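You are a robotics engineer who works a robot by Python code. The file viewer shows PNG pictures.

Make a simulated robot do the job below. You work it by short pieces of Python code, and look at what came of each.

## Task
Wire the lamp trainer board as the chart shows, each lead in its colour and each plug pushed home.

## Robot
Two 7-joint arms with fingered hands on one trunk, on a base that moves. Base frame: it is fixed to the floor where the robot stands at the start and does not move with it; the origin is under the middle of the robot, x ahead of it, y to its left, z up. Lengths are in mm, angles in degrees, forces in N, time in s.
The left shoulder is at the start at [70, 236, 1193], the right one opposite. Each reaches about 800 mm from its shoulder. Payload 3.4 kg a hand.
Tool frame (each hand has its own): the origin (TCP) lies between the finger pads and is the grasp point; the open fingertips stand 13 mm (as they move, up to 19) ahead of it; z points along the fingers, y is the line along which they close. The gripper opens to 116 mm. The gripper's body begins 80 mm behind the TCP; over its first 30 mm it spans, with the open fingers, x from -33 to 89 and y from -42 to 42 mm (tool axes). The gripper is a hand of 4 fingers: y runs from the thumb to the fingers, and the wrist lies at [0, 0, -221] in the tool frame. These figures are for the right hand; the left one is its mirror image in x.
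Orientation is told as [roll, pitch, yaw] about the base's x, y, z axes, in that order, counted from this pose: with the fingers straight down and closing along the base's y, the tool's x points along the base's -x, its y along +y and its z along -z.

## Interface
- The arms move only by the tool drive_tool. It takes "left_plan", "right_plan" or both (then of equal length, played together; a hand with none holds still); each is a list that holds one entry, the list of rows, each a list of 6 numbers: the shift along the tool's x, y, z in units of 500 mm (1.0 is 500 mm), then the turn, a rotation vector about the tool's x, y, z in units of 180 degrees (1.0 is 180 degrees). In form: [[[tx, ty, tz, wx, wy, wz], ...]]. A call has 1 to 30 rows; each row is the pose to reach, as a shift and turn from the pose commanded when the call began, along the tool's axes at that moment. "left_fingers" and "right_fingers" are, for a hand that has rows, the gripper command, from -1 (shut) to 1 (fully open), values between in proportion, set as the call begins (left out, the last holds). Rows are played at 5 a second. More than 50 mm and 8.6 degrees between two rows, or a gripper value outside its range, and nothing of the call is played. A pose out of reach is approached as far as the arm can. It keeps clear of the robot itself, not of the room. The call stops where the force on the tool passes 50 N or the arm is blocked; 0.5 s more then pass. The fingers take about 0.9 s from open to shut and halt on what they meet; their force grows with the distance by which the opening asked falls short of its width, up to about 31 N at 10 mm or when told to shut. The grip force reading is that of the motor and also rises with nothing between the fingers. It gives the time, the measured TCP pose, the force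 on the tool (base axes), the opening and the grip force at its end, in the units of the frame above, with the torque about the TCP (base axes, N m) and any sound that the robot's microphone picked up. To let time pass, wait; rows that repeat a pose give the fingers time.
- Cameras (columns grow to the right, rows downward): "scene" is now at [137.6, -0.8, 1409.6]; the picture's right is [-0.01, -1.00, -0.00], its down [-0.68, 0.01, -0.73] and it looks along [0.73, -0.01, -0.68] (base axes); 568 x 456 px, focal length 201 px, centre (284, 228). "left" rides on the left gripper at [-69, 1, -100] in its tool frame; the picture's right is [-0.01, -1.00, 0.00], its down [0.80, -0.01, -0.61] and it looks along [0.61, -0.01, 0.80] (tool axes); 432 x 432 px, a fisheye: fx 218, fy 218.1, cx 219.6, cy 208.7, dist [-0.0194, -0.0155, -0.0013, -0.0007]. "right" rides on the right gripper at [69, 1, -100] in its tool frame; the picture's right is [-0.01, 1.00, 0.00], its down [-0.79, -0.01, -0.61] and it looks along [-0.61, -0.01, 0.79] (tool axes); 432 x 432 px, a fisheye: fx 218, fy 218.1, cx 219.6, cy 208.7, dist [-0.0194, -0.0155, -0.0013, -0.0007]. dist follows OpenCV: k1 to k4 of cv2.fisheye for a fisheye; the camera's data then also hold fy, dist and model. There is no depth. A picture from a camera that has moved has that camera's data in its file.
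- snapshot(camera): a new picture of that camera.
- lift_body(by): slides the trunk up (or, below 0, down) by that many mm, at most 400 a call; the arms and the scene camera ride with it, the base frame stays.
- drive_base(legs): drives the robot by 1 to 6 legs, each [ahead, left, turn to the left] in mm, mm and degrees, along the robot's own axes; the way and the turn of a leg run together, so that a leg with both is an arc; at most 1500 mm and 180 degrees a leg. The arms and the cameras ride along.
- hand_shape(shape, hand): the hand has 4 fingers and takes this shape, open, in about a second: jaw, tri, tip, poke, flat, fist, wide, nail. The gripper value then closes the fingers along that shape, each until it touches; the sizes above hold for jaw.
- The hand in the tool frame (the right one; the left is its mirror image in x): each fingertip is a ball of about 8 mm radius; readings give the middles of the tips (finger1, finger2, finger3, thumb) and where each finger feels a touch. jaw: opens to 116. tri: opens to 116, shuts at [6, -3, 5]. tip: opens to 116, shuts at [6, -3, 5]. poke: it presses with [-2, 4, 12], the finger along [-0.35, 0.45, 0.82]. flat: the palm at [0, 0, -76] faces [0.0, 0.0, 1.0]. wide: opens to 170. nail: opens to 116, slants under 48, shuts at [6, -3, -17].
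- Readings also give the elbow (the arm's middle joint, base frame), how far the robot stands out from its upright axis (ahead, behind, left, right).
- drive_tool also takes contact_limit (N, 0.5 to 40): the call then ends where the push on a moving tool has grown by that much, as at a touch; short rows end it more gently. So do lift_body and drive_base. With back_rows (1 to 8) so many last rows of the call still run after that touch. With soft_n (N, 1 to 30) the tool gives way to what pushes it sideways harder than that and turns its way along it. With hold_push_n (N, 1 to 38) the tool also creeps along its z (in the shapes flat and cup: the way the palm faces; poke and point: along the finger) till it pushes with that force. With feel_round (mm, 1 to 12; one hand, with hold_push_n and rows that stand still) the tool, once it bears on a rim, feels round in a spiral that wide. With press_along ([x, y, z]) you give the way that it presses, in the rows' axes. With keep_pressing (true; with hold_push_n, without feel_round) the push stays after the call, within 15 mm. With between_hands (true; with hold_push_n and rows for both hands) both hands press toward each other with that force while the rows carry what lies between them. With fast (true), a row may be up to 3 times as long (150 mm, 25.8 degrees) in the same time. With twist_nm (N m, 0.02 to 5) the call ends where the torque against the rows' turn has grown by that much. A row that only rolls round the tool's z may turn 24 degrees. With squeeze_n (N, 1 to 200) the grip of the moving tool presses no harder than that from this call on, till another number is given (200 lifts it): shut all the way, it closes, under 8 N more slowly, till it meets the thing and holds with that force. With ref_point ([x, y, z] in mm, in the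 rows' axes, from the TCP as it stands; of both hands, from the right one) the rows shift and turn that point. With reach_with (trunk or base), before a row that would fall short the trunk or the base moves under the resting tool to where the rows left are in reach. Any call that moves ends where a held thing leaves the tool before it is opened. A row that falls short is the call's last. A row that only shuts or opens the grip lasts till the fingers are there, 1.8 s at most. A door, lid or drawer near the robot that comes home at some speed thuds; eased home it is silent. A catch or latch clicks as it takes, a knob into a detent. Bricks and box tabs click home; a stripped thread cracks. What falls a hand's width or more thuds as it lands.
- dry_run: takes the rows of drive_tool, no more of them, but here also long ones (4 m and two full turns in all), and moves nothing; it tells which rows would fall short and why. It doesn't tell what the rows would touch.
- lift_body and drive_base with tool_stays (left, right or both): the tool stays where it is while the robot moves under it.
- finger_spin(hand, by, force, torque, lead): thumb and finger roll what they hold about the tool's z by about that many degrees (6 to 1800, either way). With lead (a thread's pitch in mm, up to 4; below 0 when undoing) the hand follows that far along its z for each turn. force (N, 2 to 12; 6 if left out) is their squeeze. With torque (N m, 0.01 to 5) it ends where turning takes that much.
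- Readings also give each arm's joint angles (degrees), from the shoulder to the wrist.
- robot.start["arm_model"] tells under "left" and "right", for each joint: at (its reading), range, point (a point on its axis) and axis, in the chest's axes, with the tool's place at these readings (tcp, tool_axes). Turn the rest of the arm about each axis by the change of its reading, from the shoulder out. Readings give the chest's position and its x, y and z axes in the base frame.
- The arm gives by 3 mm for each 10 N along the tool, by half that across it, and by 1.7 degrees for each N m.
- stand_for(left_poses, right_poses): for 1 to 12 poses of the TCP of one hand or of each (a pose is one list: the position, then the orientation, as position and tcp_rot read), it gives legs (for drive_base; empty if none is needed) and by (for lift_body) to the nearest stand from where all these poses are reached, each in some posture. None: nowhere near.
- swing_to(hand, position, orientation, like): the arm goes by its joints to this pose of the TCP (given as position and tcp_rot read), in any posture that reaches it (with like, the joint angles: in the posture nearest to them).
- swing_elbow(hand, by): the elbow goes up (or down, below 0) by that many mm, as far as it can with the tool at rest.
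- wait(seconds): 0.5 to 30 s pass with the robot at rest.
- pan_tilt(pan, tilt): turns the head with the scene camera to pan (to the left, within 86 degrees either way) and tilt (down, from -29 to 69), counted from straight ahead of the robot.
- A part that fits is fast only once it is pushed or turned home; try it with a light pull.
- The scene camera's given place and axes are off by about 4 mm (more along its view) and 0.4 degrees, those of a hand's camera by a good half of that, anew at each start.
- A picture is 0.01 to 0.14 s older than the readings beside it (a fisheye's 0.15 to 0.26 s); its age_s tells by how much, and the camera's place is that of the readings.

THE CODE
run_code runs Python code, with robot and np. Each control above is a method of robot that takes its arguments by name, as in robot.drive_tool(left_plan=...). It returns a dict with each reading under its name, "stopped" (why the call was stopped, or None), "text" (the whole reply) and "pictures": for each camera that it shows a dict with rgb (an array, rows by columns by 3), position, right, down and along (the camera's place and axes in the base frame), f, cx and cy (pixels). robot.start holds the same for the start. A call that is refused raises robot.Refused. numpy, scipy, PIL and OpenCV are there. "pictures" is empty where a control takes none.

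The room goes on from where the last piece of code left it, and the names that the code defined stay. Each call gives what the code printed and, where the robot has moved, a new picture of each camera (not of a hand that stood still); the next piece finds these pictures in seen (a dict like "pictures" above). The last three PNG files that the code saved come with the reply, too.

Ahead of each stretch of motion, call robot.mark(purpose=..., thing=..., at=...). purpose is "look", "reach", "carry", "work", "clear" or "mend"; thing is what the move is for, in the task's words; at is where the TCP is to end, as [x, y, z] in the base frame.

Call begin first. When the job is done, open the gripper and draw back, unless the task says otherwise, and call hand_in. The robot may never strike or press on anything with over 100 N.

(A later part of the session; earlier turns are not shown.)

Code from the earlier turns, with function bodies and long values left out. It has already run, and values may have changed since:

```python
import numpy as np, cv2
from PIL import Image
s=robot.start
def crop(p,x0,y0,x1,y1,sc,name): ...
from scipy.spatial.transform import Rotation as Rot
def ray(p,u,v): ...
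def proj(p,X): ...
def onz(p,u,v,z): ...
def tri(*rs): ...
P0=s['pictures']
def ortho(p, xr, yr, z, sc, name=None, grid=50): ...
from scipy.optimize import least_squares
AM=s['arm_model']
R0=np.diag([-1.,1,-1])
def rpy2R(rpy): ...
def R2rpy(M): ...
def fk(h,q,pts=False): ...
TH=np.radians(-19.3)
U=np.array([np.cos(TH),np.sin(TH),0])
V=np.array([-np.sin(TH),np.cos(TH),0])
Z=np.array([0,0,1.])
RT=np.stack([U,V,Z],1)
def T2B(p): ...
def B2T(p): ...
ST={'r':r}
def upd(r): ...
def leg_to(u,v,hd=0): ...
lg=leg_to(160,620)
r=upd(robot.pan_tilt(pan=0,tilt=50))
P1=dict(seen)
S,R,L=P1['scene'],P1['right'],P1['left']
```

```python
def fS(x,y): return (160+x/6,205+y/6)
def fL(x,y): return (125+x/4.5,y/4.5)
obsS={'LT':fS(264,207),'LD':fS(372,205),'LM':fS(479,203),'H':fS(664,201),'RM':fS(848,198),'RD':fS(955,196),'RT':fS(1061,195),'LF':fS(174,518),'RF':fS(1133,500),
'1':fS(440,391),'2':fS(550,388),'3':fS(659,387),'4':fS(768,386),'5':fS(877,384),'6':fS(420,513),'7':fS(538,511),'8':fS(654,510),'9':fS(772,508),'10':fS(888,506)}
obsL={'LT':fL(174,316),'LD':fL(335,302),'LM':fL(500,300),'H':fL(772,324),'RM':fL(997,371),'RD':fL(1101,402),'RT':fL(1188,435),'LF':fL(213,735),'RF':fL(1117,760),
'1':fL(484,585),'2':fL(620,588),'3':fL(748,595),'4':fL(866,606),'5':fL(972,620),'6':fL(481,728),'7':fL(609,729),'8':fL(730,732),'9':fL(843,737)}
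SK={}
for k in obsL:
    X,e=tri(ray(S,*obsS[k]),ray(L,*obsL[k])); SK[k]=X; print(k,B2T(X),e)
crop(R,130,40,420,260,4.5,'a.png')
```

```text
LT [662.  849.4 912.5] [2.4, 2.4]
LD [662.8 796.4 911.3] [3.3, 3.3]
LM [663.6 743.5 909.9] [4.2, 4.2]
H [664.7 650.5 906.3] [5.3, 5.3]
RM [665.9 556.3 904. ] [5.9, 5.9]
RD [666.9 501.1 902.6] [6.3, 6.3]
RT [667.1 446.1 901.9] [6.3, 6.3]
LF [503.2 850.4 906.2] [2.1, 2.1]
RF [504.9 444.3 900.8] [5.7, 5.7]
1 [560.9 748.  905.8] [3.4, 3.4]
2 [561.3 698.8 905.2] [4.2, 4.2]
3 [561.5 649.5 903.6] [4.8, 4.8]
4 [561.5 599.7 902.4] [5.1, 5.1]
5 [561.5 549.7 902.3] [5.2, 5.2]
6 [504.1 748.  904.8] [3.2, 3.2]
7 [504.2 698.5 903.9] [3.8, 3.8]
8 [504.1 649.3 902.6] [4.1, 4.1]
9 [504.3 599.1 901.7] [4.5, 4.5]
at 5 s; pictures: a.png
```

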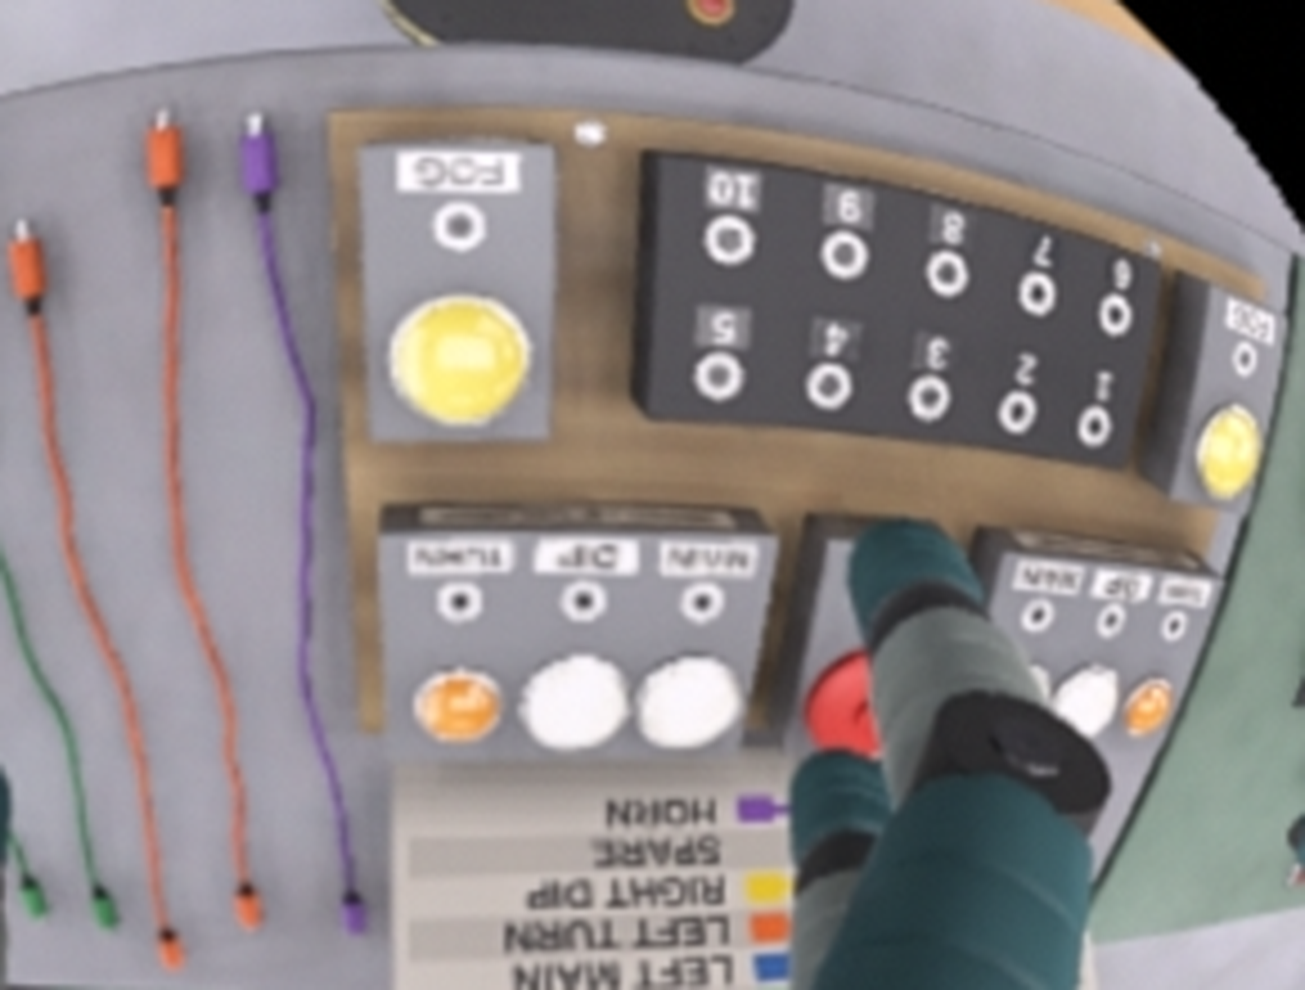

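```python
from scipy.spatial.transform import Slerp
def pose(h,r=None):
    r=r or ST['r']
    return np.array(r[h+'_position'],float),rpy2R(r[h+'_tcp_rot'])
def row(P0,M0,P,M):
    return [float(a) for a in np.r_[M0.T@(P-P0)/500,Rot.from_matrix(M0.T@M).as_rotvec()/np.pi]]
def gv(w): return float(np.clip(2*w/116-1,-1,1))
def brief(r):
    print('t',r['clock'],'stopped',r['stopped'])
    for h in('left','right'):
        P,M=pose(h,r)
        print(h,'T',B2T(P),'zdir',np.round(B2T(M[:,2]),2).tolist(),'F',r[h+'_wrist_force'],'w',r[h+'_gripper_width'],'g',r[h+'_grasp_force'],'q',r[h+'_joint angles'])
    known=set(k for k in r.keys())
    for ln in r['text'].split('\n'):
        if ln.split(':')[0] not in known or 'touch' in ln: print('  |',ln)
def line(P0,M0,P1,M1,n,ease=True):
    t=np.arange(1,n+1)/n
    if ease: t=0.5*t+0.5*(3*t**2-2*t**3)
    rv=Rot.from_matrix(M0.T@M1).as_rotvec()
    return [(P0+(P1-P0)*a,M0@Rot.from_rotvec(rv*a).as_matrix()) for a in t]
def play(left=None,right=None,lw=None,rw=None,**kw):
    a=dict(kw)
    for h,pl,w in(('left',left,lw),('right',right,rw)):
        if pl is None: continue
        P0,M0=pose(h)
        a[h+'_plan']=[[row(P0,M0,P,M) for P,M in pl]]
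        if w is not None: a[h+'_fingers']=gv(w)
    r=upd(robot.drive_tool(**a)); brief(r); return r
P,M=pose('right')
Pt=T2B([545,385,1110])
robot.mark(purpose="reach",thing="plug of the purple lead",at=list(Pt))
r=play(right=line(P,M,Pt,M,5),rw=36)
print(r['right_fingertips'])
```

```text
t 7.6 stopped None
left T [ 591.5  770.3 1139.6] zdir [-0.0, -0.0, -1.0] F [0.4, 0.2, -0.5] w 116.2 g 0.0 q [95.6, 42.9, -66.3, 105.9, -77.6, 115.1, -23.4]
right T [ 544.4  385.3 1110.7] zdir [-0.0, -0.0, -1.0] F [0.7, -0.8, 0.1] w 35.7 g 0.1 q [105.7, 61.6, -80.4, 120.2, 108.8, -106.0, -28.1]
[[19.1, 26.1, 5.0], [-18.6, 26.4, 5.2], [-18.7, -26.0, 4.7], [19.1, -25.6, 5.8]]
at 8 s; pictures: scene, right
```

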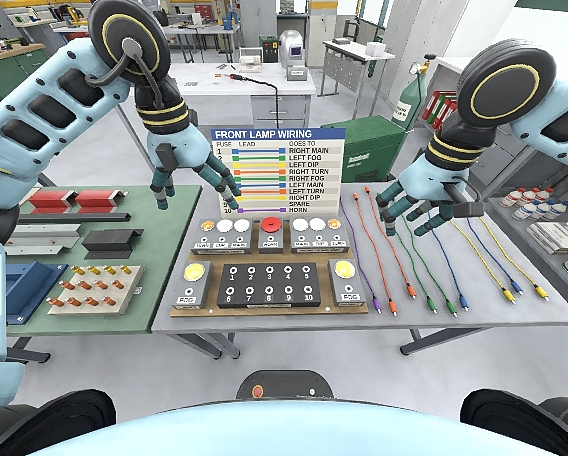

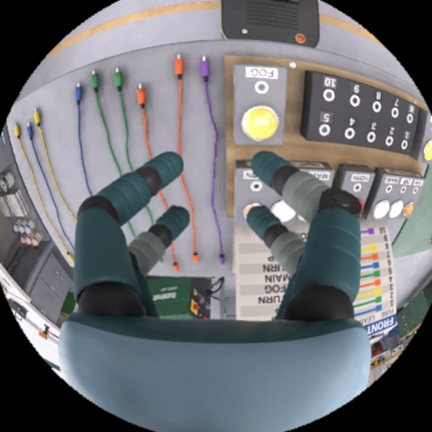

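```python
P2=dict(seen)
def orthoT(p,ur,vr,z,sc,name=None,grid=20):
    us=np.arange(ur[1],ur[0],-1/sc); vs=np.arange(vr[1],vr[0],-1/sc)
    X=np.stack([*np.meshgrid(us,vs,indexing='ij'),np.full((len(us),len(vs)),float(z))],-1)@RT.T
    uv=(proj(p,X)-0.5).astype(np.float32)
    im=cv2.remap(p['rgb'],uv[...,0],uv[...,1],cv2.INTER_CUBIC)
    if grid:
        for x in np.arange(np.ceil(ur[0]/grid)*grid,ur[1],grid):
            r_=int((ur[1]-x)*sc); cv2.putText(im,str(int(x)),(2,r_),0,0.4,(255,0,0),1)
            for y in np.arange(np.ceil(vr[0]/grid)*grid,vr[1],grid):
                c=int((vr[1]-y)*sc); cv2.drawMarker(im,(c,r_),(255,0,0),cv2.MARKER_CROSS,5)
        for y in np.arange(np.ceil(vr[0]/grid)*grid,vr[1],grid):
            c=int((vr[1]-y)*sc); cv2.putText(im,str(int(y)),(c-12,12),0,0.4,(255,0,0),1)
    if name: Image.fromarray(im).save(name)
    return im
orthoT(P2['right'],(420,600),(120,440),860,4,'a.png')
orthoT(P2['scene'],(400,1050),(-200,950),860,1.2,'b.png',50)
crop(P2['scene'],370,20,568,250,5,'c.png')
```

```text
at 8 s; pictures: a.png, b.png, c.png
```

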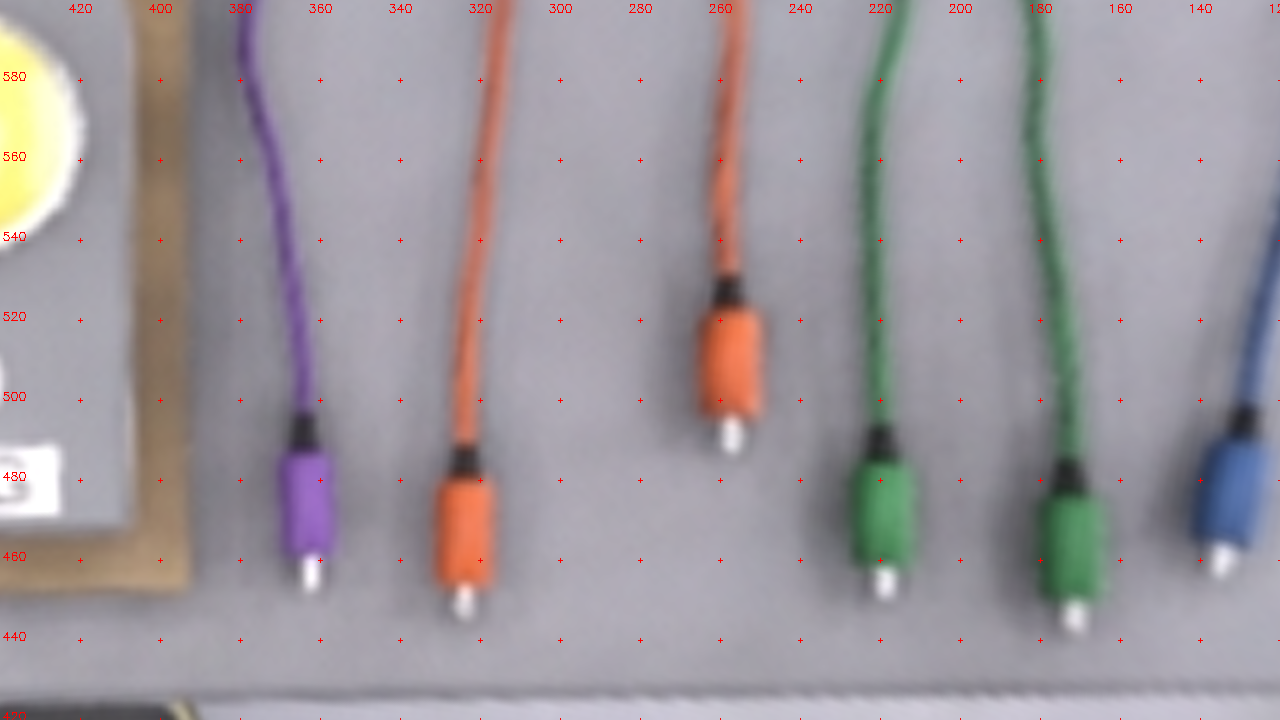

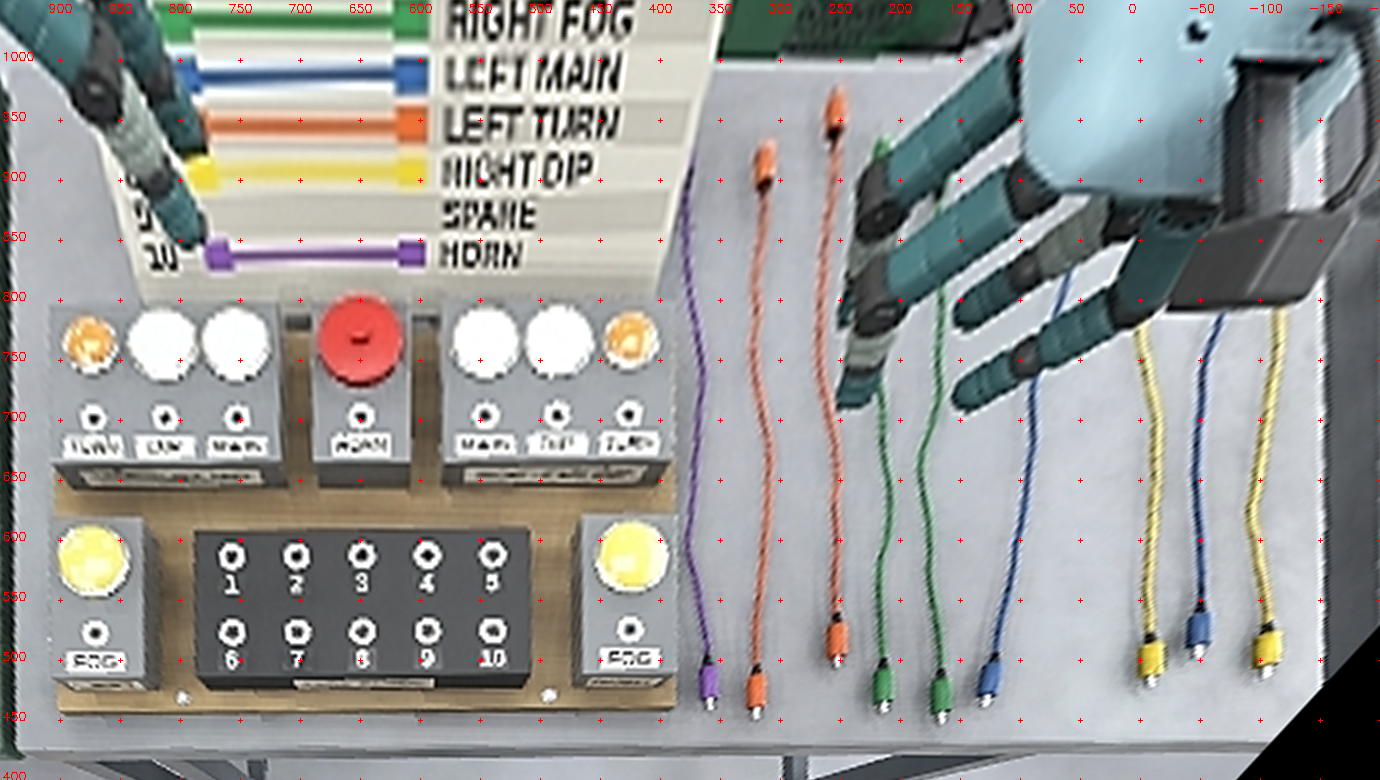

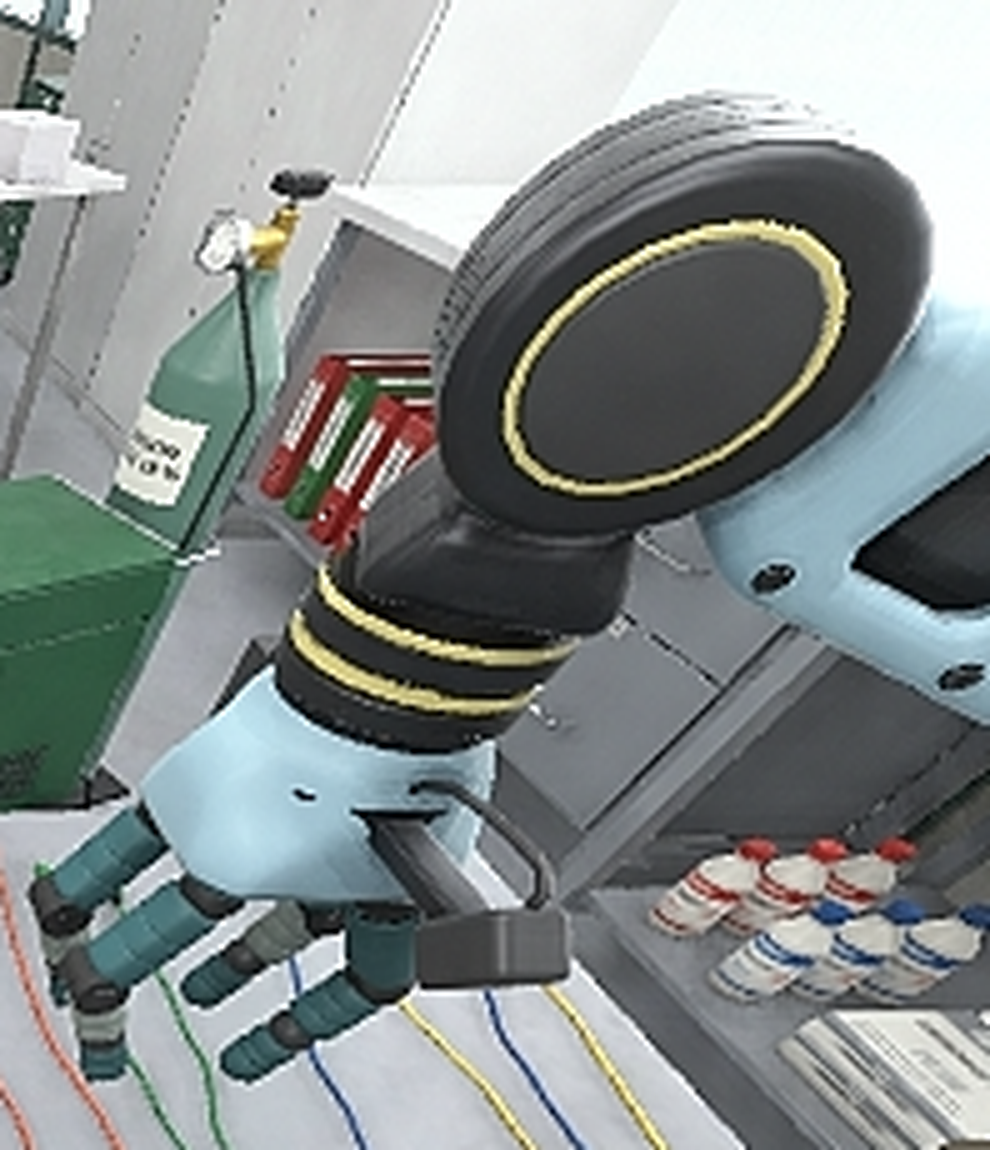

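```python
S2=P2['scene'];Pr,Mr=pose('right')
def ontool(p,u,v,P,M,ax,val):
    o,d=ray(p,u,v);o=M.T@(o-P);d=M.T@d
    return o+d*(val-o[ax])/d[ax]
for nm,(x,y) in dict(tipL=(103,1060),dipL=(100,1000),knL=(100,990),baseL=(210,895),tipR=(240,1060),dipR=(290,1030),knR=(385,980),baseR=(385,912)).items():
    print(nm,ontool(S2,370+x/5,20+y/5,Pr,Mr,0,19))
for nm,(x,y) in dict(w1=(292,635),w2=(545,690),j1=(435,400),j2=(930,230),j3=(760,92),j4=(600,535)).items():
    print(nm,ontool(S2,370+x/5,20+y/5,Pr,Mr,0,0))
L0=P0['left']
for uv in[(230,179),(270,179)]: print(onz(L0,*uv,310))
o,d=ray(L0,262,290);print([o+d*(x-o[0])/d[0] for x in(-50,0,50)])
def chest_pose(u,v,hd,z):
    a=TH+np.radians(hd)
    return T2B([u,v,z]),Rot.from_euler('z',a).as_matrix()
def ik(h,P,M,ch,q0,w=0.02,qref=None):
    C,Rc=ch; Pl=Rc.T@(P-C); Ml=Rc.T@M
    rg=np.array(AM[h]['range'],float); q0=np.clip(q0,rg[:,0]+1,rg[:,1]-1); qref=q0 if qref is None else qref
    def f(q):
        p,m=fk(h,q); return np.r_[p-Pl,Rot.from_matrix(m.T@Ml).as_rotvec()*200,w*(q-qref)]
    so=least_squares(f,q0,bounds=(rg[:,0],rg[:,1]),max_nfev=60)
    return so.x,np.linalg.norm(so.fun[:6])
SG={'right':1,'left':-1}   # camera side in tool x
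def Mpick(h,az,el):
    # az: pin direction in table frame (deg, 0=+u, 90=+v); el: fingers below horizontal
    a=T2B([np.cos(np.radians(az)),np.sin(np.radians(az)),0]); e=np.radians(el)
    z=a*np.cos(e)-Z*np.sin(e); x=SG[h]*(a*np.sin(e)+Z*np.cos(e))
    return np.stack([x,np.cross(z,x),z],1)
def G(h): return np.array([-19.*SG[h],0,5])
def tcp(h,Pg,M): return Pg-M@G(h)
```

```text
tipL [19.  25.5 -2.9]
dipL [ 19.   39.8 -35.7]
knL [ 19.   41.8 -40.7]
baseL [ 19.   25.4 -83.3]
tipR [ 19.  -24.7  -2.9]
dipR [ 19.  -33.8 -19.8]
knR [ 19.  -51.5 -45.5]
baseR [ 19.  -32.5 -76.2]
w1 [   0.    31.8 -156.7]
w2 [   0.   -46.1 -140.8]
j1 [   0.    30.2 -211.1]
j2 [   0.   -48.1 -240.7]
j3 [   0.     3.6 -260.7]
j4 [  -0.   -28.8 -182.1]
[-34.9 107.6 310. ]
[-29.9 -92.2 310. ]
[array([-50. ,  36.3, 913.8]), array([  0. ,  48.1, 943.7]), array([ 50. ,  59.9, 973.6])]
at 8 s; pictures: none, as the robot has not moved
```

```python
def armsol(h,P,M,ch,nphi=72):
    # analytic-ish scan over the elbow swivel: returns list of (phi, bend, elbow)
    C,Rc=ch; sh=C+Rc@np.array([66.8,236*(1 if h=='left' else -1),0]); W=P-221.4*M[:,2]
    d=np.linalg.norm(W-sh); l1,l2=275.05,304.8
    if d>l1+l2-6 or d<215: return d,[]
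    n=(W-sh)/d; a=(l1**2-l2**2+d**2)/(2*d); rr=np.sqrt(l1**2-a**2)
    e1=-Z+n*n[2]; e1/=np.linalg.norm(e1); e2=np.cross(n,e1)*(1 if h=='left' else -1)
    out=[]
    for ph in np.arange(0,181,15):
        E=sh+a*n+rr*(np.cos(np.radians(ph))*e1+np.sin(np.radians(ph))*e2)
        f=(W-E)/l2; out.append((ph,np.degrees(np.arccos(f@M[:,2])),E))
    return d,out
ZT=853
for bu in(220,280):
  for hd in(-30,-15,0):
    for cz in(1200,1300):
      for dv in(0,100,200):
        ch=chest_pose(bu,200+dv,hd,cz)
        Mn=Mpick('left',180,15);Mf=Mpick('right',0,15)
        dn,on=armsol('left',tcp('left',T2B([480,200,ZT+8]),Mn),Mn,ch)
        df,of=armsol('right',tcp('right',T2B([920,200,ZT+8]),Mf),Mf,ch)
        print(bu,hd,cz,dv,'near d%.0f'%dn,[int(b) for p,b,E in on if p in(45,90,135)],'far d%.0f'%df,[int(b) for p,b,E in of if p in(45,90,135)])
```

```text
220 -30 1200 0 near d432 [119, 95, 81] far d651 []
220 -30 1200 100 near d480 [111, 92, 85] far d621 []
220 -30 1200 200 near d543 [109, 97, 94] far d607 []
220 -30 1300 0 near d499 [116, 96, 84] far d697 []
220 -30 1300 100 near d542 [109, 96, 91] far d670 []
220 -30 1300 200 near d598 [] far d657 []
220 -15 1200 0 near d484 [122, 102, 92] far d602 []
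220 -15 1200 100 near d535 [116, 103, 98] far d568 [24, 29, 30]
220 -15 1200 200 near d599 [] far d551 [17, 25, 30]
220 -15 1300 0 near d545 [118, 104, 97] far d651 []
220 -15 1300 100 near d591 [] far d621 []
220 -15 1300 200 near d649 [] far d605 []
220 0 1200 0 near d539 [127, 113, 106] far d548 [40, 47, 47]
220 0 1200 100 near d589 [] far d513 [35, 45, 48]
220 0 1200 200 near d651 [] far d496 [25, 37, 45]
220 0 1300 0 near d594 [] far d602 []
220 0 1300 100 near d640 [] far d571 [29, 35, 38]
220 0 1300 200 near d698 [] far d555 [21, 32, 40]
280 -30 1200 0 near d393 [111, 84, 70] far d601 []
280 -30 1200 100 near d446 [103, 81, 74] far d569 [22, 28, 29]
280 -30 1200 200 near d513 [100, 85, 82] far d554 [15, 24, 29]
280 -30 1300 0 near d466 [108, 85, 72] far d651 []
280 -30 1300 100 near d511 [102, 84, 78] far d622 []
280 -30 1300 200 near d570 [101, 95, 94] far d608 []
280 -15 1200 0 near d443 [114, 91, 80] far d555 [40, 46, 45]
280 -15 1200 100 near d498 [108, 91, 86] far d518 [36, 45, 48]
280 -15 1200 200 near d566 [108, 101, 100] far d499 [26, 38, 45]
280 -15 1300 0 near d508 [112, 93, 84] far d608 []
280 -15 1300 100 near d557 [107, 97, 94] far d575 []
280 -15 1300 200 near d619 [] far d558 [21, 32, 39]
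280 0 1200 0 near d495 [120, 101, 93] far d504 [51, 61, 61]
280 0 1200 100 near d550 [116, 105, 101] far d465 [44, 57, 61]
280 0 1200 200 near d616 [] far d446 [31, 47, 56]
280 0 1300 0 near d554 [116, 105, 99] far d562 [43, 50, 51]
280 0 1300 100 near d604 [] far d528 [37, 50, 56]
280 0 1300 200 near d665 [] far d511 [26, 43, 54]
at 8 s; pictures: none, as the robot has not moved
```

```python
def Mins(h,caz,t):
    c=T2B([np.cos(np.radians(caz)),np.sin(np.radians(caz)),0]); e=np.radians(t)
    z=-Z*np.cos(e)-c*np.sin(e); x=SG[h]*(c*np.cos(e)-Z*np.sin(e))
    return np.stack([x,np.cross(z,x),z],1)
def allik(h,P,M,ch,n=14,seed=0):
    rng=np.random.default_rng(seed); rg=np.array(AM[h]['range'],float); out=[]
    for i in range(n):
        q0=np.r_[[70,50,-60,80]+rng.normal(0,8,4),rng.uniform(rg[4:,0],rg[4:,1])]
        q,e=ik(h,P,M,ch,q0,w=np.array([.05,.05,.05,.0,0,0,0]),qref=np.array([70,50,-60,80,0,0,0.]))
        if e<1 and not any(np.abs(q-o).max()<25 for o in out): out.append(q)
    return out
ch=chest_pose(280,330,-10,1193)
M_=Mpick('left',180,15); print('L near',allik('left',tcp('left',T2B([515,257,861]),M_),M_,ch))
M_=Mpick('right',0,15); print('R far',allik('right',tcp('right',T2B([945,262,861]),M_),M_,ch))
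for bu in (180,280):
  ch=chest_pose(bu,600,-10,1300)
  for caz in (135,180):
    for pt in ([504,700,925],[665,854,925]):
        M_=Mins('left',caz,15); print(bu,'L ins',caz,pt,allik('left',tcp('left',T2B(pt),M_),M_,ch))
  for caz in (225,270):
    for pt in ([504,700,925],[665,446,925]):
        M_=Mins('right',caz,15); print(bu,'R ins',caz,pt,allik('right',tcp('right',T2B(pt),M_),M_,ch))
```

```text
L near [array([ 49.2,   7.1, -78.3,  64.8, -59.3, 107.7, 161.9]), array([  49.2,    7.1,  -78.3,   64.8,  120.7, -107.7,  -18.1])]
R far [array([ 49.4,   3.3, -78. ,  60.7, 149.6,  46.1,   2.6]), array([  54.4,    3.9,  -86.3,   60.7,  -25.9,  -48.2, -172. ]), array([ 40.3,  -0.1, -62.1,  60.7, -38.9, -41.1, 172. ])]
180 L ins 135 [504, 700, 925] [array([  43. ,   69.3,  -86.3,  143.1, -143.2,   68.9,  135.1]), array([ 43. ,  69.3, -86.3, 143.1,  36.8, -68.9, -44.9])]
180 L ins 135 [665, 854, 925] [array([ 20.7, -21.7,  45.2, 111.7, 164. , 107.7,   7.5]), array([  50.2,   82. ,  -77.5,  111.7, -104.8,   52.4,   86.8]), array([ 50.2,  82. , -77.5, 111.7,  75.2, -52.3, -93.2])]
180 L ins 180 [504, 700, 925] [array([-29.4,   5.4, -24.8, 141.5, 164. ,  99.5, 119. ]), array([  44.2,   54.7,  -89.8,  141.6, -150.3,   89.9, -172. ]), array([  13.8,   49.7,  -61.2,  141.6, -159.9,   97.4,  172. ]), array([ 42.9,  54.7, -88.6, 141.6,  29.4, -90.3,   7.4])]
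180 L ins 180 [665, 854, 925] [array([  6.3, -20.3,  28.4, 119. , 164. ,  99.8,  64.6]), array([  49.5,   77.8,  -77.8,  119. , -124.9,   62.2,  149.4]), array([ 49.5,  77.8, -77.8, 119. ,  55.1, -62.2, -30.6]), array([ -51.4,  143.3,    1.3,  119. , -120.9,   20.4, -172. ])]
180 R ins 225 [504, 700, 925] [array([ -6.2, -20. , -51.5, 101. , 164. ,  97.2,  80.8]), array([ 48.6,   1. , -89.2, 101. ,  39.3, -85.9, -48.2]), array([  48.6,    1. ,  -89.3,  101. , -140.7,   85.9,  131.8])]
180 R ins 225 [665, 446, 925] [array([ 55.2,  34.2, -74.2,  93.4,  61.4, -71.8, -89. ]), array([  55.2,   34.2,  -74.2,   93.4, -118.6,   71.8,   91. ])]
180 R ins 270 [504, 700, 925] [array([  51.5,    3.5,  -85.2,   95.1,   55. ,  -80. , -101.8]), array([  51.5,    3.5,  -85.3,   95.1, -125.1,   80. ,   78.2])]
180 R ins 270 [665, 446, 925] [array([  58.2,   28. ,  -71.8,   76.9,   75.1,  -77.2, -146.4]), array([  58.2,   28. ,  -71.8,   76.9, -104.9,   77.2,   33.6])]
280 L ins 135 [504, 700, 925] []
280 L ins 135 [665, 854, 925] [array([  46.5,   96.9,  -85.1,  131.8, -116.6,   44.2,   98.5]), array([ 46.5,  96.9, -85.1, 131.8,  63.4, -44.2, -81.6])]
280 L ins 180 [504, 700, 925] []
280 L ins 180 [665, 854, 925] [array([ -42.9,  117.7,   -4.8,  138.4, -140.9,   42.1, -172. ]), array([  45. ,   90.4,  -85.1,  138.4, -137.9,   59.2,  163. ]), array([ 45. ,  90.4, -85.1, 138.4,  42.2, -59.1, -17. ])]
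280 R ins 225 [504, 700, 925] [array([-11.7,  -6.6, -67.3, 114.4, 164. , 100.2,  95. ]), array([ 42.2,   1.3, -97.3, 114.4,  30.5, -93.6, -35.7]), array([  42.2,    1.3,  -97.3,  114.4, -149.5,   93.6,  144.3])]
280 R ins 225 [665, 446, 925] [array([ 50.4,  47.8, -78.3, 117.9,  54.9, -71.5, -75.8]), array([  50.4,   47.8,  -78.3,  117.9, -125.1,   71.4,  104.2])]
280 R ins 270 [504, 700, 925] [array([-21.2, -18.3, -51.9, 112.2, 164. , 102.6,  31.5]), array([ 46.1,   6.4, -92.3, 112.2,  45.9, -84.3, -87. ]), array([  46.1,    6.4,  -92.3,  112.3, -134.1,   84.3,   93. ])]
280 R ins 270 [665, 446, 925] [array([  52.8,   44.2,  -75.3,  105.7,   71.9,  -74.2, -132.6]), array([  52.8,   44.2,  -75.3,  105.7, -108.1,   74.2,   47.4])]
at 8 s; pictures: none, as the robot has not moved
```

```python
import copy
CAL={c:np.zeros(6) for c in('scene','left','right')}
def cal(p,cam,x=None):
    x=CAL[cam] if x is None else x
    A=np.stack([p['right'],p['down'],p['along']],1).astype(float)
    u_,_,vt=np.linalg.svd(A);A=u_@vt
    q=dict(p); q['position']=p['position']+A@x[:3]; A2=A@Rot.from_rotvec(np.radians(x[3:])).as_matrix()
    q['right'],q['down'],q['along']=A2.T; return q
SKN=['1','2','3','4','5','6','7','8','9','10','LT','LD','LM','H','RM','RD','RT','LF','RF']
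# board model: u0,v0,yaw,z, fuse pitch,row gap,lamp du,lamp v0,lamp pitch,fog v,fog du,zl,zf
BM=np.array([504,650,0,901,50,57.5,162,94,55,204,0,0,0.])
def socks(b=None):
    b=BM if b is None else b; o={}
    for i in range(5):
        o[str(i+1)]=(b[5],(2-i)*b[4],0); o[str(i+6)]=(0,(2-i)*b[4],0)
    for i,n in enumerate('MDT'):
        o['L'+n]=(b[6],b[7]+i*b[8],b[11]); o['R'+n]=(b[6],-b[7]-i*b[8],b[11])
    o['H']=(b[6],0,b[11]); o['LF']=(b[10],b[9],b[12]); o['RF']=(b[10],-b[9],b[12])
    Rz=Rot.from_euler('z',b[2],degrees=True).as_matrix()
    return {k:RT@(Rz@np.array(v,float)+[b[0],b[1],b[3]]) for k,v in o.items()}
def patch(p,X,half,sc):
    a=np.arange(-half*sc,half*sc+1)/sc
    du,dv=np.meshgrid(-a,-a,indexing='ij')
    W=X+du[...,None]*U+dv[...,None]*V
    uv=(proj(p,W)-0.5).astype(np.float32)
    return cv2.remap(p['rgb'],uv[...,0],uv[...,1],cv2.INTER_CUBIC),a
def findring(p,X,srch=9,ro=8.5,ri=3.5):
    sc=4;half=srch+12
    im,a=patch(p,X,half,sc); g=im.astype(np.float32).min(2)
    b=np.arange(-11*sc,11*sc+1)/sc; rr=np.hypot(*np.meshgrid(b,b))
    t=cv2.GaussianBlur(((rr<ro)&(rr>ri)).astype(np.float32),(0,0),3)
    c=cv2.matchTemplate(g,t,cv2.TM_CCOEFF_NORMED); _,mx,_,(j,i)=cv2.minMaxLoc(c)
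    if 0<i<c.shape[0]-1 and 0<j<c.shape[1]-1:
        i2=i+0.5*(c[i-1,j]-c[i+1,j])/(c[i-1,j]-2*c[i,j]+c[i+1,j]); j2=j+0.5*(c[i,j-1]-c[i,j+1])/(c[i,j-1]-2*c[i,j]+c[i,j+1])
    else: return None,0,None
    off=(c.shape[0]-1)/2
    W=X-(i2-off)/sc*U-(j2-off)/sc*V
    return proj(p,W),mx,W
VIEWS=[]
def addview(p,cam,thr=0.72,srch=9,skip=(),verbose=True):
    q=cal(p,cam); ob={}
    for k,X in socks().items():
        if k in skip: continue
        d=X-q['position']
        if d@q['along']<0.35*np.linalg.norm(d) or -d[2]<0.3*np.linalg.norm(d): continue
        uv0=proj(q,X); H_,W_=p['rgb'].shape[:2]
        if not(6<uv0[0]<W_-6 and 6<uv0[1]<H_-6): continue
        uv,mx,W=findring(q,X,srch)
        if mx>thr: ob[k]=uv
    VIEWS.append(dict(cam=cam,p={k:v for k,v in p.items() if k!='rgb'},ob=ob))
    if verbose: print(cam,len(ob),list(ob))
def BA(verbose=True):
    global BM
    nv=len(VIEWS)
    def f(x):
        b=x[:13]; sk=socks(b); res=[]
        for i,vw in enumerate(VIEWS):
            if not vw['ob']: continue
            ci=('scene','left','right').index(vw['cam'])
            q=cal(vw['p'],vw['cam'],x[13+6*ci:19+6*ci]+x[31+6*i:37+6*i])
            res.append(((proj(q,np.array([sk[k] for k in vw['ob']]))-np.array(list(vw['ob'].values())))/0.3).ravel())
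        res.append(x[13:19]/np.array([4,4,6,.4,.4,.4])); res.append(x[19:31]/np.tile([2.5,2.5,3.5,.3,.3,.3],2))
        res.append(x[31:]/np.tile([.4,.4,.4,.1,.1,.1],nv))
        for fn in EXTRA: res.append(fn(x))
        return np.concatenate(res)
    x0=np.r_[BM,CAL['scene'],CAL['left'],CAL['right'],np.zeros(6*nv)]
    so=least_squares(f,x0,loss='soft_l1',f_scale=2)
    x=so.x; BM=x[:13]
    for i,c in enumerate(('scene','left','right')): CAL[c]=x[13+6*i:19+6*i]
    if verbose:
        print('rms',np.sqrt(np.mean(so.fun**2)),'BM',np.round(BM,2).tolist())
        for c in CAL: print(c,np.round(CAL[c],2).tolist())
        cov=np.linalg.pinv(so.jac.T@so.jac); print('sd',np.round(np.sqrt(np.diag(cov))[:4],2).tolist())
    return so
EXTRA=[]
for it in range(2):
    VIEWS.clear()
    addview(P1['scene'],'scene',srch=12);addview(P1['left'],'left',srch=12);addview(P1['right'],'right',srch=12);addview(P2['right'],'right',srch=12);addview(P2['scene'],'scene',srch=12)
    addview(P0['scene'],'scene',0.65,12);addview(P0['right'],'right',0.65,12)
    so=BA()
ims=[patch(cal(P2['right'],'right'),socks()[k],20,6)[0] for k in('RF','10','5','9')]
Image.fromarray(np.hstack(ims)).save('a.png')
```

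```text
scene 0 []
left 12 ['1', '2', '7', '3', '8', '4', '9', '5', 'LM', 'LD', 'LT', 'H']
right 9 ['1', '2', '7', '3', '8', '4', '9', '5', '10']
right 4 ['1', '6', '4', '5']
scene 0 []
scene 0 []
right 10 ['1', '6', '2', '7', '3', '8', '4', '9', '5', '10']
rms 0.32538852637408394 BM [500.34, 648.76, 0.43, 896.36, 50.37, 58.21, 164.61, 95.57, 55.11, 225.05, -11.21, 0.43, 3.01]
scene [0.0, -0.0, 0.0, 0.0, -0.0, 0.0]
left [-0.12, 0.3, -4.15, 0.02, 0.08, 0.02]
right [0.34, -1.56, 1.87, -0.04, -0.13, -0.34]
code14:74: RuntimeWarning: invalid value encountered in sqrt
  cov=np.linalg.pinv(so.jac.T@so.jac); print('sd',np.round(np.sqrt(np.diag(cov))[:4],2).tolist())
sd [2.52, 2.13, 0.19, 3.4]
scene 0 []
left 8 ['1', '2', '7', '3', '8', '4', '9', '5']
right 9 ['1', '2', '7', '3', '8', '4', '9', '5', '10']
right 4 ['1', '6', '4', '5']
scene 0 []
scene 0 []
right 10 ['1', '6', '2', '7', '3', '8', '4', '9', '5', '10']
rms 0.33441802727867537 BM [500.42, 648.71, 0.42, 896.42, 50.37, 58.2, 3290.68, -208.93, -3294.21, 3275.05, -3798.44, 2595.88, -1117.06]
scene [0.0, -0.0, -0.0, 0.0, 0.0, -0.0]
left [-0.17, 0.31, -4.11, 0.03, 0.1, 0.02]
right [0.33, -1.52, 1.9, -0.04, -0.13, -0.33]
sd [2.53, 2.14, 0.2, 3.42]
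at 8 s; pictures: a.png
```

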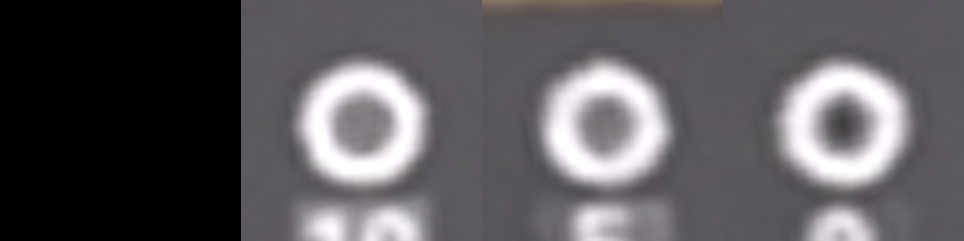

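```python
def findring(p,X,srch=9,ro=10.2,ri=5.2):
    sc=4;half=srch+13
    im,a=patch(p,X,half,sc); g=im.astype(np.float32).min(2)
    b=np.arange(-13*sc,13*sc+1)/sc; rr=np.hypot(*np.meshgrid(b,b))
    t=cv2.GaussianBlur(((rr<ro)&(rr>ri)).astype(np.float32),(0,0),4)
    c=cv2.matchTemplate(g,t,cv2.TM_CCOEFF_NORMED,mask=(rr<13).astype(np.float32)); c=np.nan_to_num(c,nan=0,posinf=0,neginf=0); _,mx,_,(j,i)=cv2.minMaxLoc(c)
    if 0<i<c.shape[0]-1 and 0<j<c.shape[1]-1:
        i2=i+0.5*(c[i-1,j]-c[i+1,j])/(c[i-1,j]-2*c[i,j]+c[i+1,j]); j2=j+0.5*(c[i,j-1]-c[i,j+1])/(c[i,j-1]-2*c[i,j]+c[i,j+1])
    else: return None,0,None
    off=(c.shape[0]-1)/2
    W=X-(i2-off)/sc*U-(j2-off)/sc*V
    return proj(p,W),mx,W
BM0=np.array([502,649,0.4,898,50,58,164,95,55,205,0,0,0.]); BM=BM0.copy()
EXTRA=[lambda x:(x[:13]-BM0)/10]
for c in CAL: CAL[c]=np.zeros(6)
for it in range(2):
    VIEWS.clear()
    addview(P1['scene'],'scene',0.65,14);addview(P1['left'],'left',0.65,12);addview(P1['right'],'right',0.65,12);addview(P2['right'],'right',0.65,12);addview(P2['scene'],'scene',0.65,14)
    addview(P0['scene'],'scene',0.7,14);addview(P0['right'],'right',0.7,12)
    so=BA()
```

```text
scene 19 ['1', '6', '2', '7', '3', '8', '4', '9', '5', '10', 'LM', 'RM', 'LD', 'RD', 'LT', 'RT', 'H', 'LF', 'RF']
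left 18 ['1', '6', '2', '7', '3', '8', '4', '9', '5', 'LM', 'RM', 'LD', 'RD', 'LT', 'RT', 'H', 'LF', 'RF']
right 18 ['1', '6', '2', '7', '3', '8', '4', '9', '5', '10', 'LM', 'RM', 'LD', 'RD', 'LT', 'RT', 'LF', 'RF']
right 16 ['1', '6', '2', '7', '3', '8', '4', '9', '5', '10', 'LM', 'LD', 'LT', 'RT', 'H', 'RF']
scene 19 ['1', '6', '2', '7', '3', '8', '4', '9', '5', '10', 'LM', 'RM', 'LD', 'RD', 'LT', 'RT', 'H', 'LF', 'RF']
scene 6 ['6', '4', '9', '5', '10', 'RF']
right 1 ['10']
rms 0.265937914154595 BM [501.25, 647.89, 0.35, 898.55, 50.12, 57.94, 163.96, 95.18, 55.09, 205.45, -0.04, -0.07, 0.28]
scene [-1.28, 1.59, 0.65, -0.49, -0.12, 0.08]
left [1.41, 0.22, -4.97, -0.01, 0.04, 0.05]
right [1.16, -1.48, 1.31, -0.2, -0.21, -0.32]
sd [2.12, 1.76, 0.14, 2.54]
scene 19 ['1', '6', '2', '7', '3', '8', '4', '9', '5', '10', 'LM', 'RM', 'LD', 'RD', 'LT', 'RT', 'H', 'LF', 'RF']
left 18 ['1', '6', '2', '7', '3', '8', '4', '9', '5', 'LM', 'RM', 'LD', 'RD', 'LT', 'RT', 'H', 'LF', 'RF']
right 18 ['1', '6', '2', '7', '3', '8', '4', '9', '5', '10', 'LM', 'RM', 'LD', 'RD', 'LT', 'RT', 'LF', 'RF']
right 16 ['1', '6', '2', '7', '3', '8', '4', '9', '5', '10', 'LM', 'LD', 'LT', 'RT', 'H', 'RF']
scene 19 ['1', '6', '2', '7', '3', '8', '4', '9', '5', '10', 'LM', 'RM', 'LD', 'RD', 'LT', 'RT', 'H', 'LF', 'RF']
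scene 6 ['6', '4', '9', '5', '10', 'RF']
right 1 ['10']
rms 0.26647664616697553 BM [501.25, 647.89, 0.35, 898.54, 50.12, 57.95, 163.96, 95.18, 55.09, 205.46, -0.05, -0.07, 0.27]
scene [-1.27, 1.56, 0.66, -0.5, -0.12, 0.08]
left [1.41, 0.22, -4.97, -0.01, 0.04, 0.05]
right [1.16, -1.5, 1.31, -0.2, -0.21, -0.32]
sd [2.13, 1.76, 0.14, 2.54]
at 8 s; pictures: none, as the robot has not moved
```

```python
BM0=np.array([501,648,0.35,898,50,58,164,95,55,205,0,0,0.])
EXTRA=[lambda x:(x[:13]-BM0)/np.array([10,10,10,10,.02,.05,.3,.2,.1,.2,.05,.1,.1])]
so=BA()
HUE={'purple':(135,12),'orange':(8,8),'green':(65,15),'blue':(108,9),'yellow':(27,6)}
def cmask(im,col,smin=70):
    hs=cv2.cvtColor(im,cv2.COLOR_RGB2HSV).astype(int); h0,dh=HUE[col]
    d=np.abs((hs[...,0]-h0+90)%180-90)
    return ((d<=dh)&(hs[...,1]>smin)&(hs[...,2]>50)).astype(np.uint8)
def findplug(p,X,col,half=30,sc=4,smin=70,k=8):
    im,a=patch(p,X,half,sc); m=cmask(im,col,smin)
    m=cv2.morphologyEx(m,cv2.MORPH_OPEN,cv2.getStructuringElement(cv2.MORPH_ELLIPSE,(k*sc+1,k*sc+1)))
    n,lab,st,ce=cv2.connectedComponentsWithStats(m)
    if n<2: return None,None,im
    i=1+np.argmin(np.linalg.norm(ce[1:]-half*sc,axis=1)); ii,jj=np.nonzero(lab==i)
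    pts=np.stack([-(ii-half*sc)/sc,-(jj-half*sc)/sc],1); c=pts.mean(0); w,v=np.linalg.eigh(np.cov(pts.T)); d=v[:,1]
    im=im.copy(); cs,_=cv2.findContours((lab==i).astype(np.uint8),cv2.RETR_EXTERNAL,cv2.CHAIN_APPROX_NONE); cv2.drawContours(im,cs,-1,(255,255,255),1)
    return X+c[0]*U+c[1]*V,(np.degrees(np.arctan2(d[1],d[0]))+90)%180-90,im
NEAR={'P':('purple',474,363),'OA':('orange',467,324),'OB':('orange',510,257),'GA':('green',472,219),'GB':('green',464,172),'BA':('blue',478,133),'YA':('yellow',490,-10),'BB':('blue',515,-50),'YB':('yellow',500,-107)}
vs=[cal(P0['scene'],'scene'),cal(P0['right'],'right'),cal(P0['left'],'left'),cal(P1['right'],'right'),cal(P2['right'],'right'),cal(P2['scene'],'scene')]
rowsim=[]
for k,(col,u_,v_) in NEAR.items():
    rs=[];ims=[];an=[]
    for q in vs:
        X,a,im=findplug(q,T2B([u_,v_,858]),col); ims.append(cv2.resize(im,(120,120)))
        if X is not None: d=X-q['position']; rs.append((q['position'],d/np.linalg.norm(d))); an.append(round(a))
    X,e=tri(*rs); print(k,B2T(X),e,an); rowsim.append(np.vstack(ims))
Image.fromarray(np.hstack(rowsim)).save('a.png')
orthoT(cal(P0['scene'],'scene'),(820,1020),(-180,480),858,2,'b.png',20)
orthoT(cal(P2['right'],'right'),(820,1020),(-180,480),858,2,'c.png',20)
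```

```text
rms 0.2780716988273395 BM [501.68, 647.64, 0.37, 899.21, 50.0, 57.99, 163.86, 95.01, 55.0, 205.05, 0.0, -0.0, 0.01]
scene [-1.2, 2.18, 1.26, -0.38, -0.12, 0.05]
left [1.92, 0.17, -5.2, 0.0, 0.04, 0.03]
right [1.57, -1.27, 1.2, -0.28, -0.24, -0.35]
sd [1.89, 1.74, 0.14, 2.18]
P [477.9 362.4 856.1] [0.7, 1.7, 1.0, 1.5, 0.8] [6, 4, 1, 3, -1]
OA [470.2 322.5 855.8] [0.3, 1.3, 1.1, 1.4, 0.6] [4, 0, -1, -1, -6]
OB [514.5 254.8 854.8] [1.5, 6.4, 1.3, 1.1, 2.6, 1.5] [4, 31, 0, 2, -1, -8]
GA [476.5 216.5 854.9] [0.5, 5.3, 1.0, 1.1, 2.5, 1.0] [8, 43, 0, 1, 1, -9]
GB [467.1 168.9 855.7] [1.3, 0.6, 0.9, 0.5, 1.4, 0.5] [1, 4, 0, 2, 1, 1]
BA [481.2 127.7 855.4] [0.7, 0.5, 1.0, 0.8, 1.5, 0.2] [-8, -11, -14, -13, -14, -21]
YA [497.4  -5.4 855.3] [0.2, 0.4, 1.2, 0.8, 1.0, 0.6] [2, 1, -6, -1, -2, -22]
BB [523.2 -46.  854.9] [0.6, 0.7, 0.9, 1.2, 1.2, 0.5] [-4, -5, -10, -4, -5, -10]
YB [ 505.8 -101.8  855. ] [0.6, 0.5, 1.7, 1.0, 0.9, 1.1] [-6, -1, -12, 8, 13, -19]
at 8 s; pictures: a.png, b.png, c.png
```

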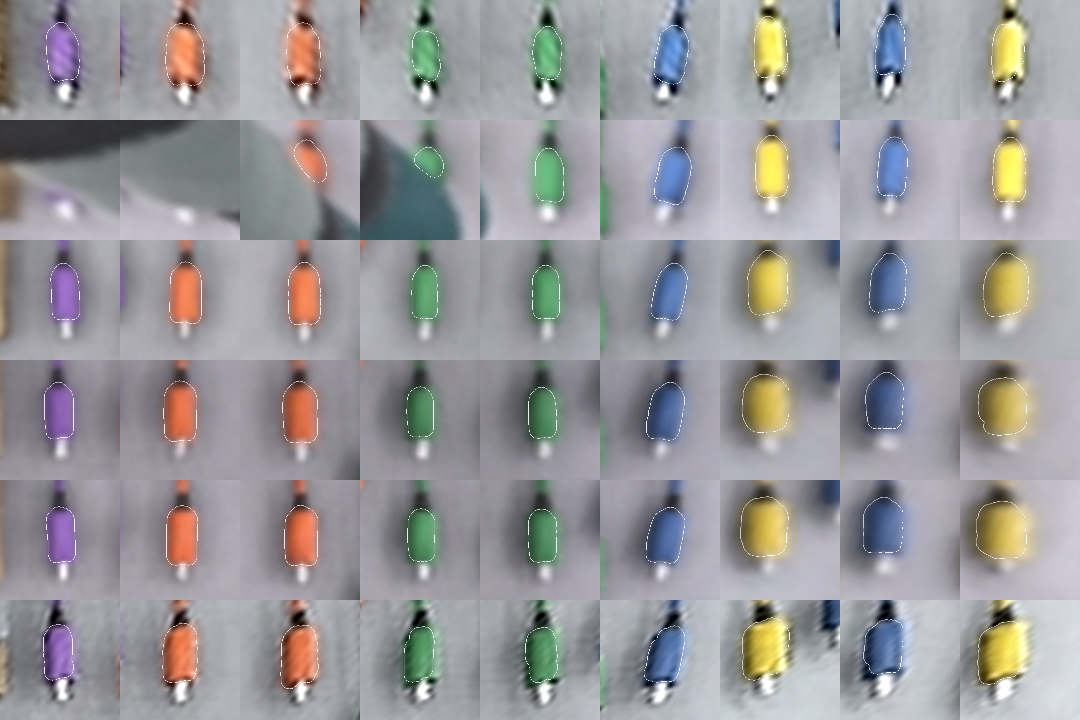

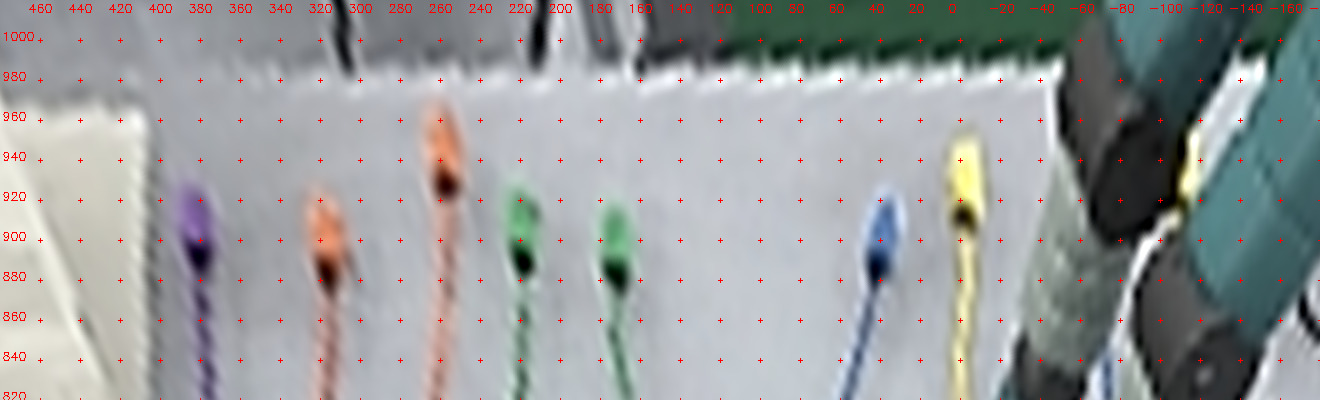

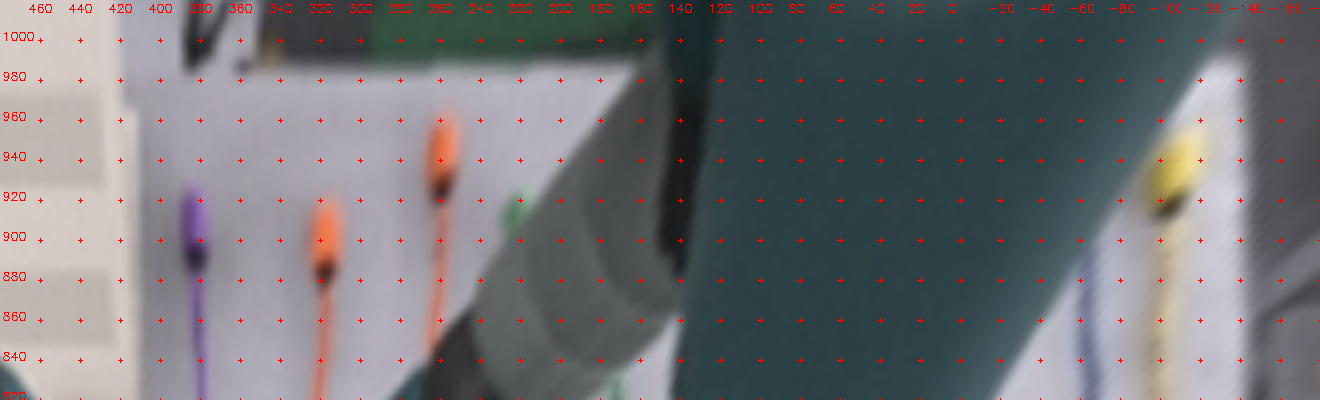

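```python
def toolover(p,h,r,pts,box,sc):
    P,M=pose(h,r); x0,y0,x1,y1=box
    im=np.array(Image.fromarray(p['rgb']).crop(box).resize((int((x1-x0)*sc),int((y1-y0)*sc)),Image.LANCZOS))
    for t in pts:
        uv=(proj(p,P+M@np.array(t,float))-[x0,y0])*sc
        cv2.circle(im,(int(uv[0]),int(uv[1])),3,(255,0,0),-1); cv2.putText(im,str(tuple(t)),(int(uv[0])+4,int(uv[1])),0,0.35,(255,0,0),1)
    return im
q=cal(P2['scene'],'scene')
a=toolover(q,'left',ST['r'],[(33,0,-80),(33,0,-110),(33,0,-140),(40,0,-170),(0,0,-221),(19,66,5),(19,-66,5),(-19,-66,5),(0,-40,-150)],(80,0,260,220),5)
Image.fromarray(a).save('a.png')
a=toolover(cal(P0['scene'],'scene'),'left',s,[(33,0,-80),(33,0,-110),(33,0,-140),(40,0,-170),(0,0,-221),(19,66,5),(19,-66,5),(-19,-66,5),(0,-40,-150)],(90,40,270,260),5)
Image.fromarray(a).save('b.png')
```

```text
at 8 s; pictures: a.png, b.png
```

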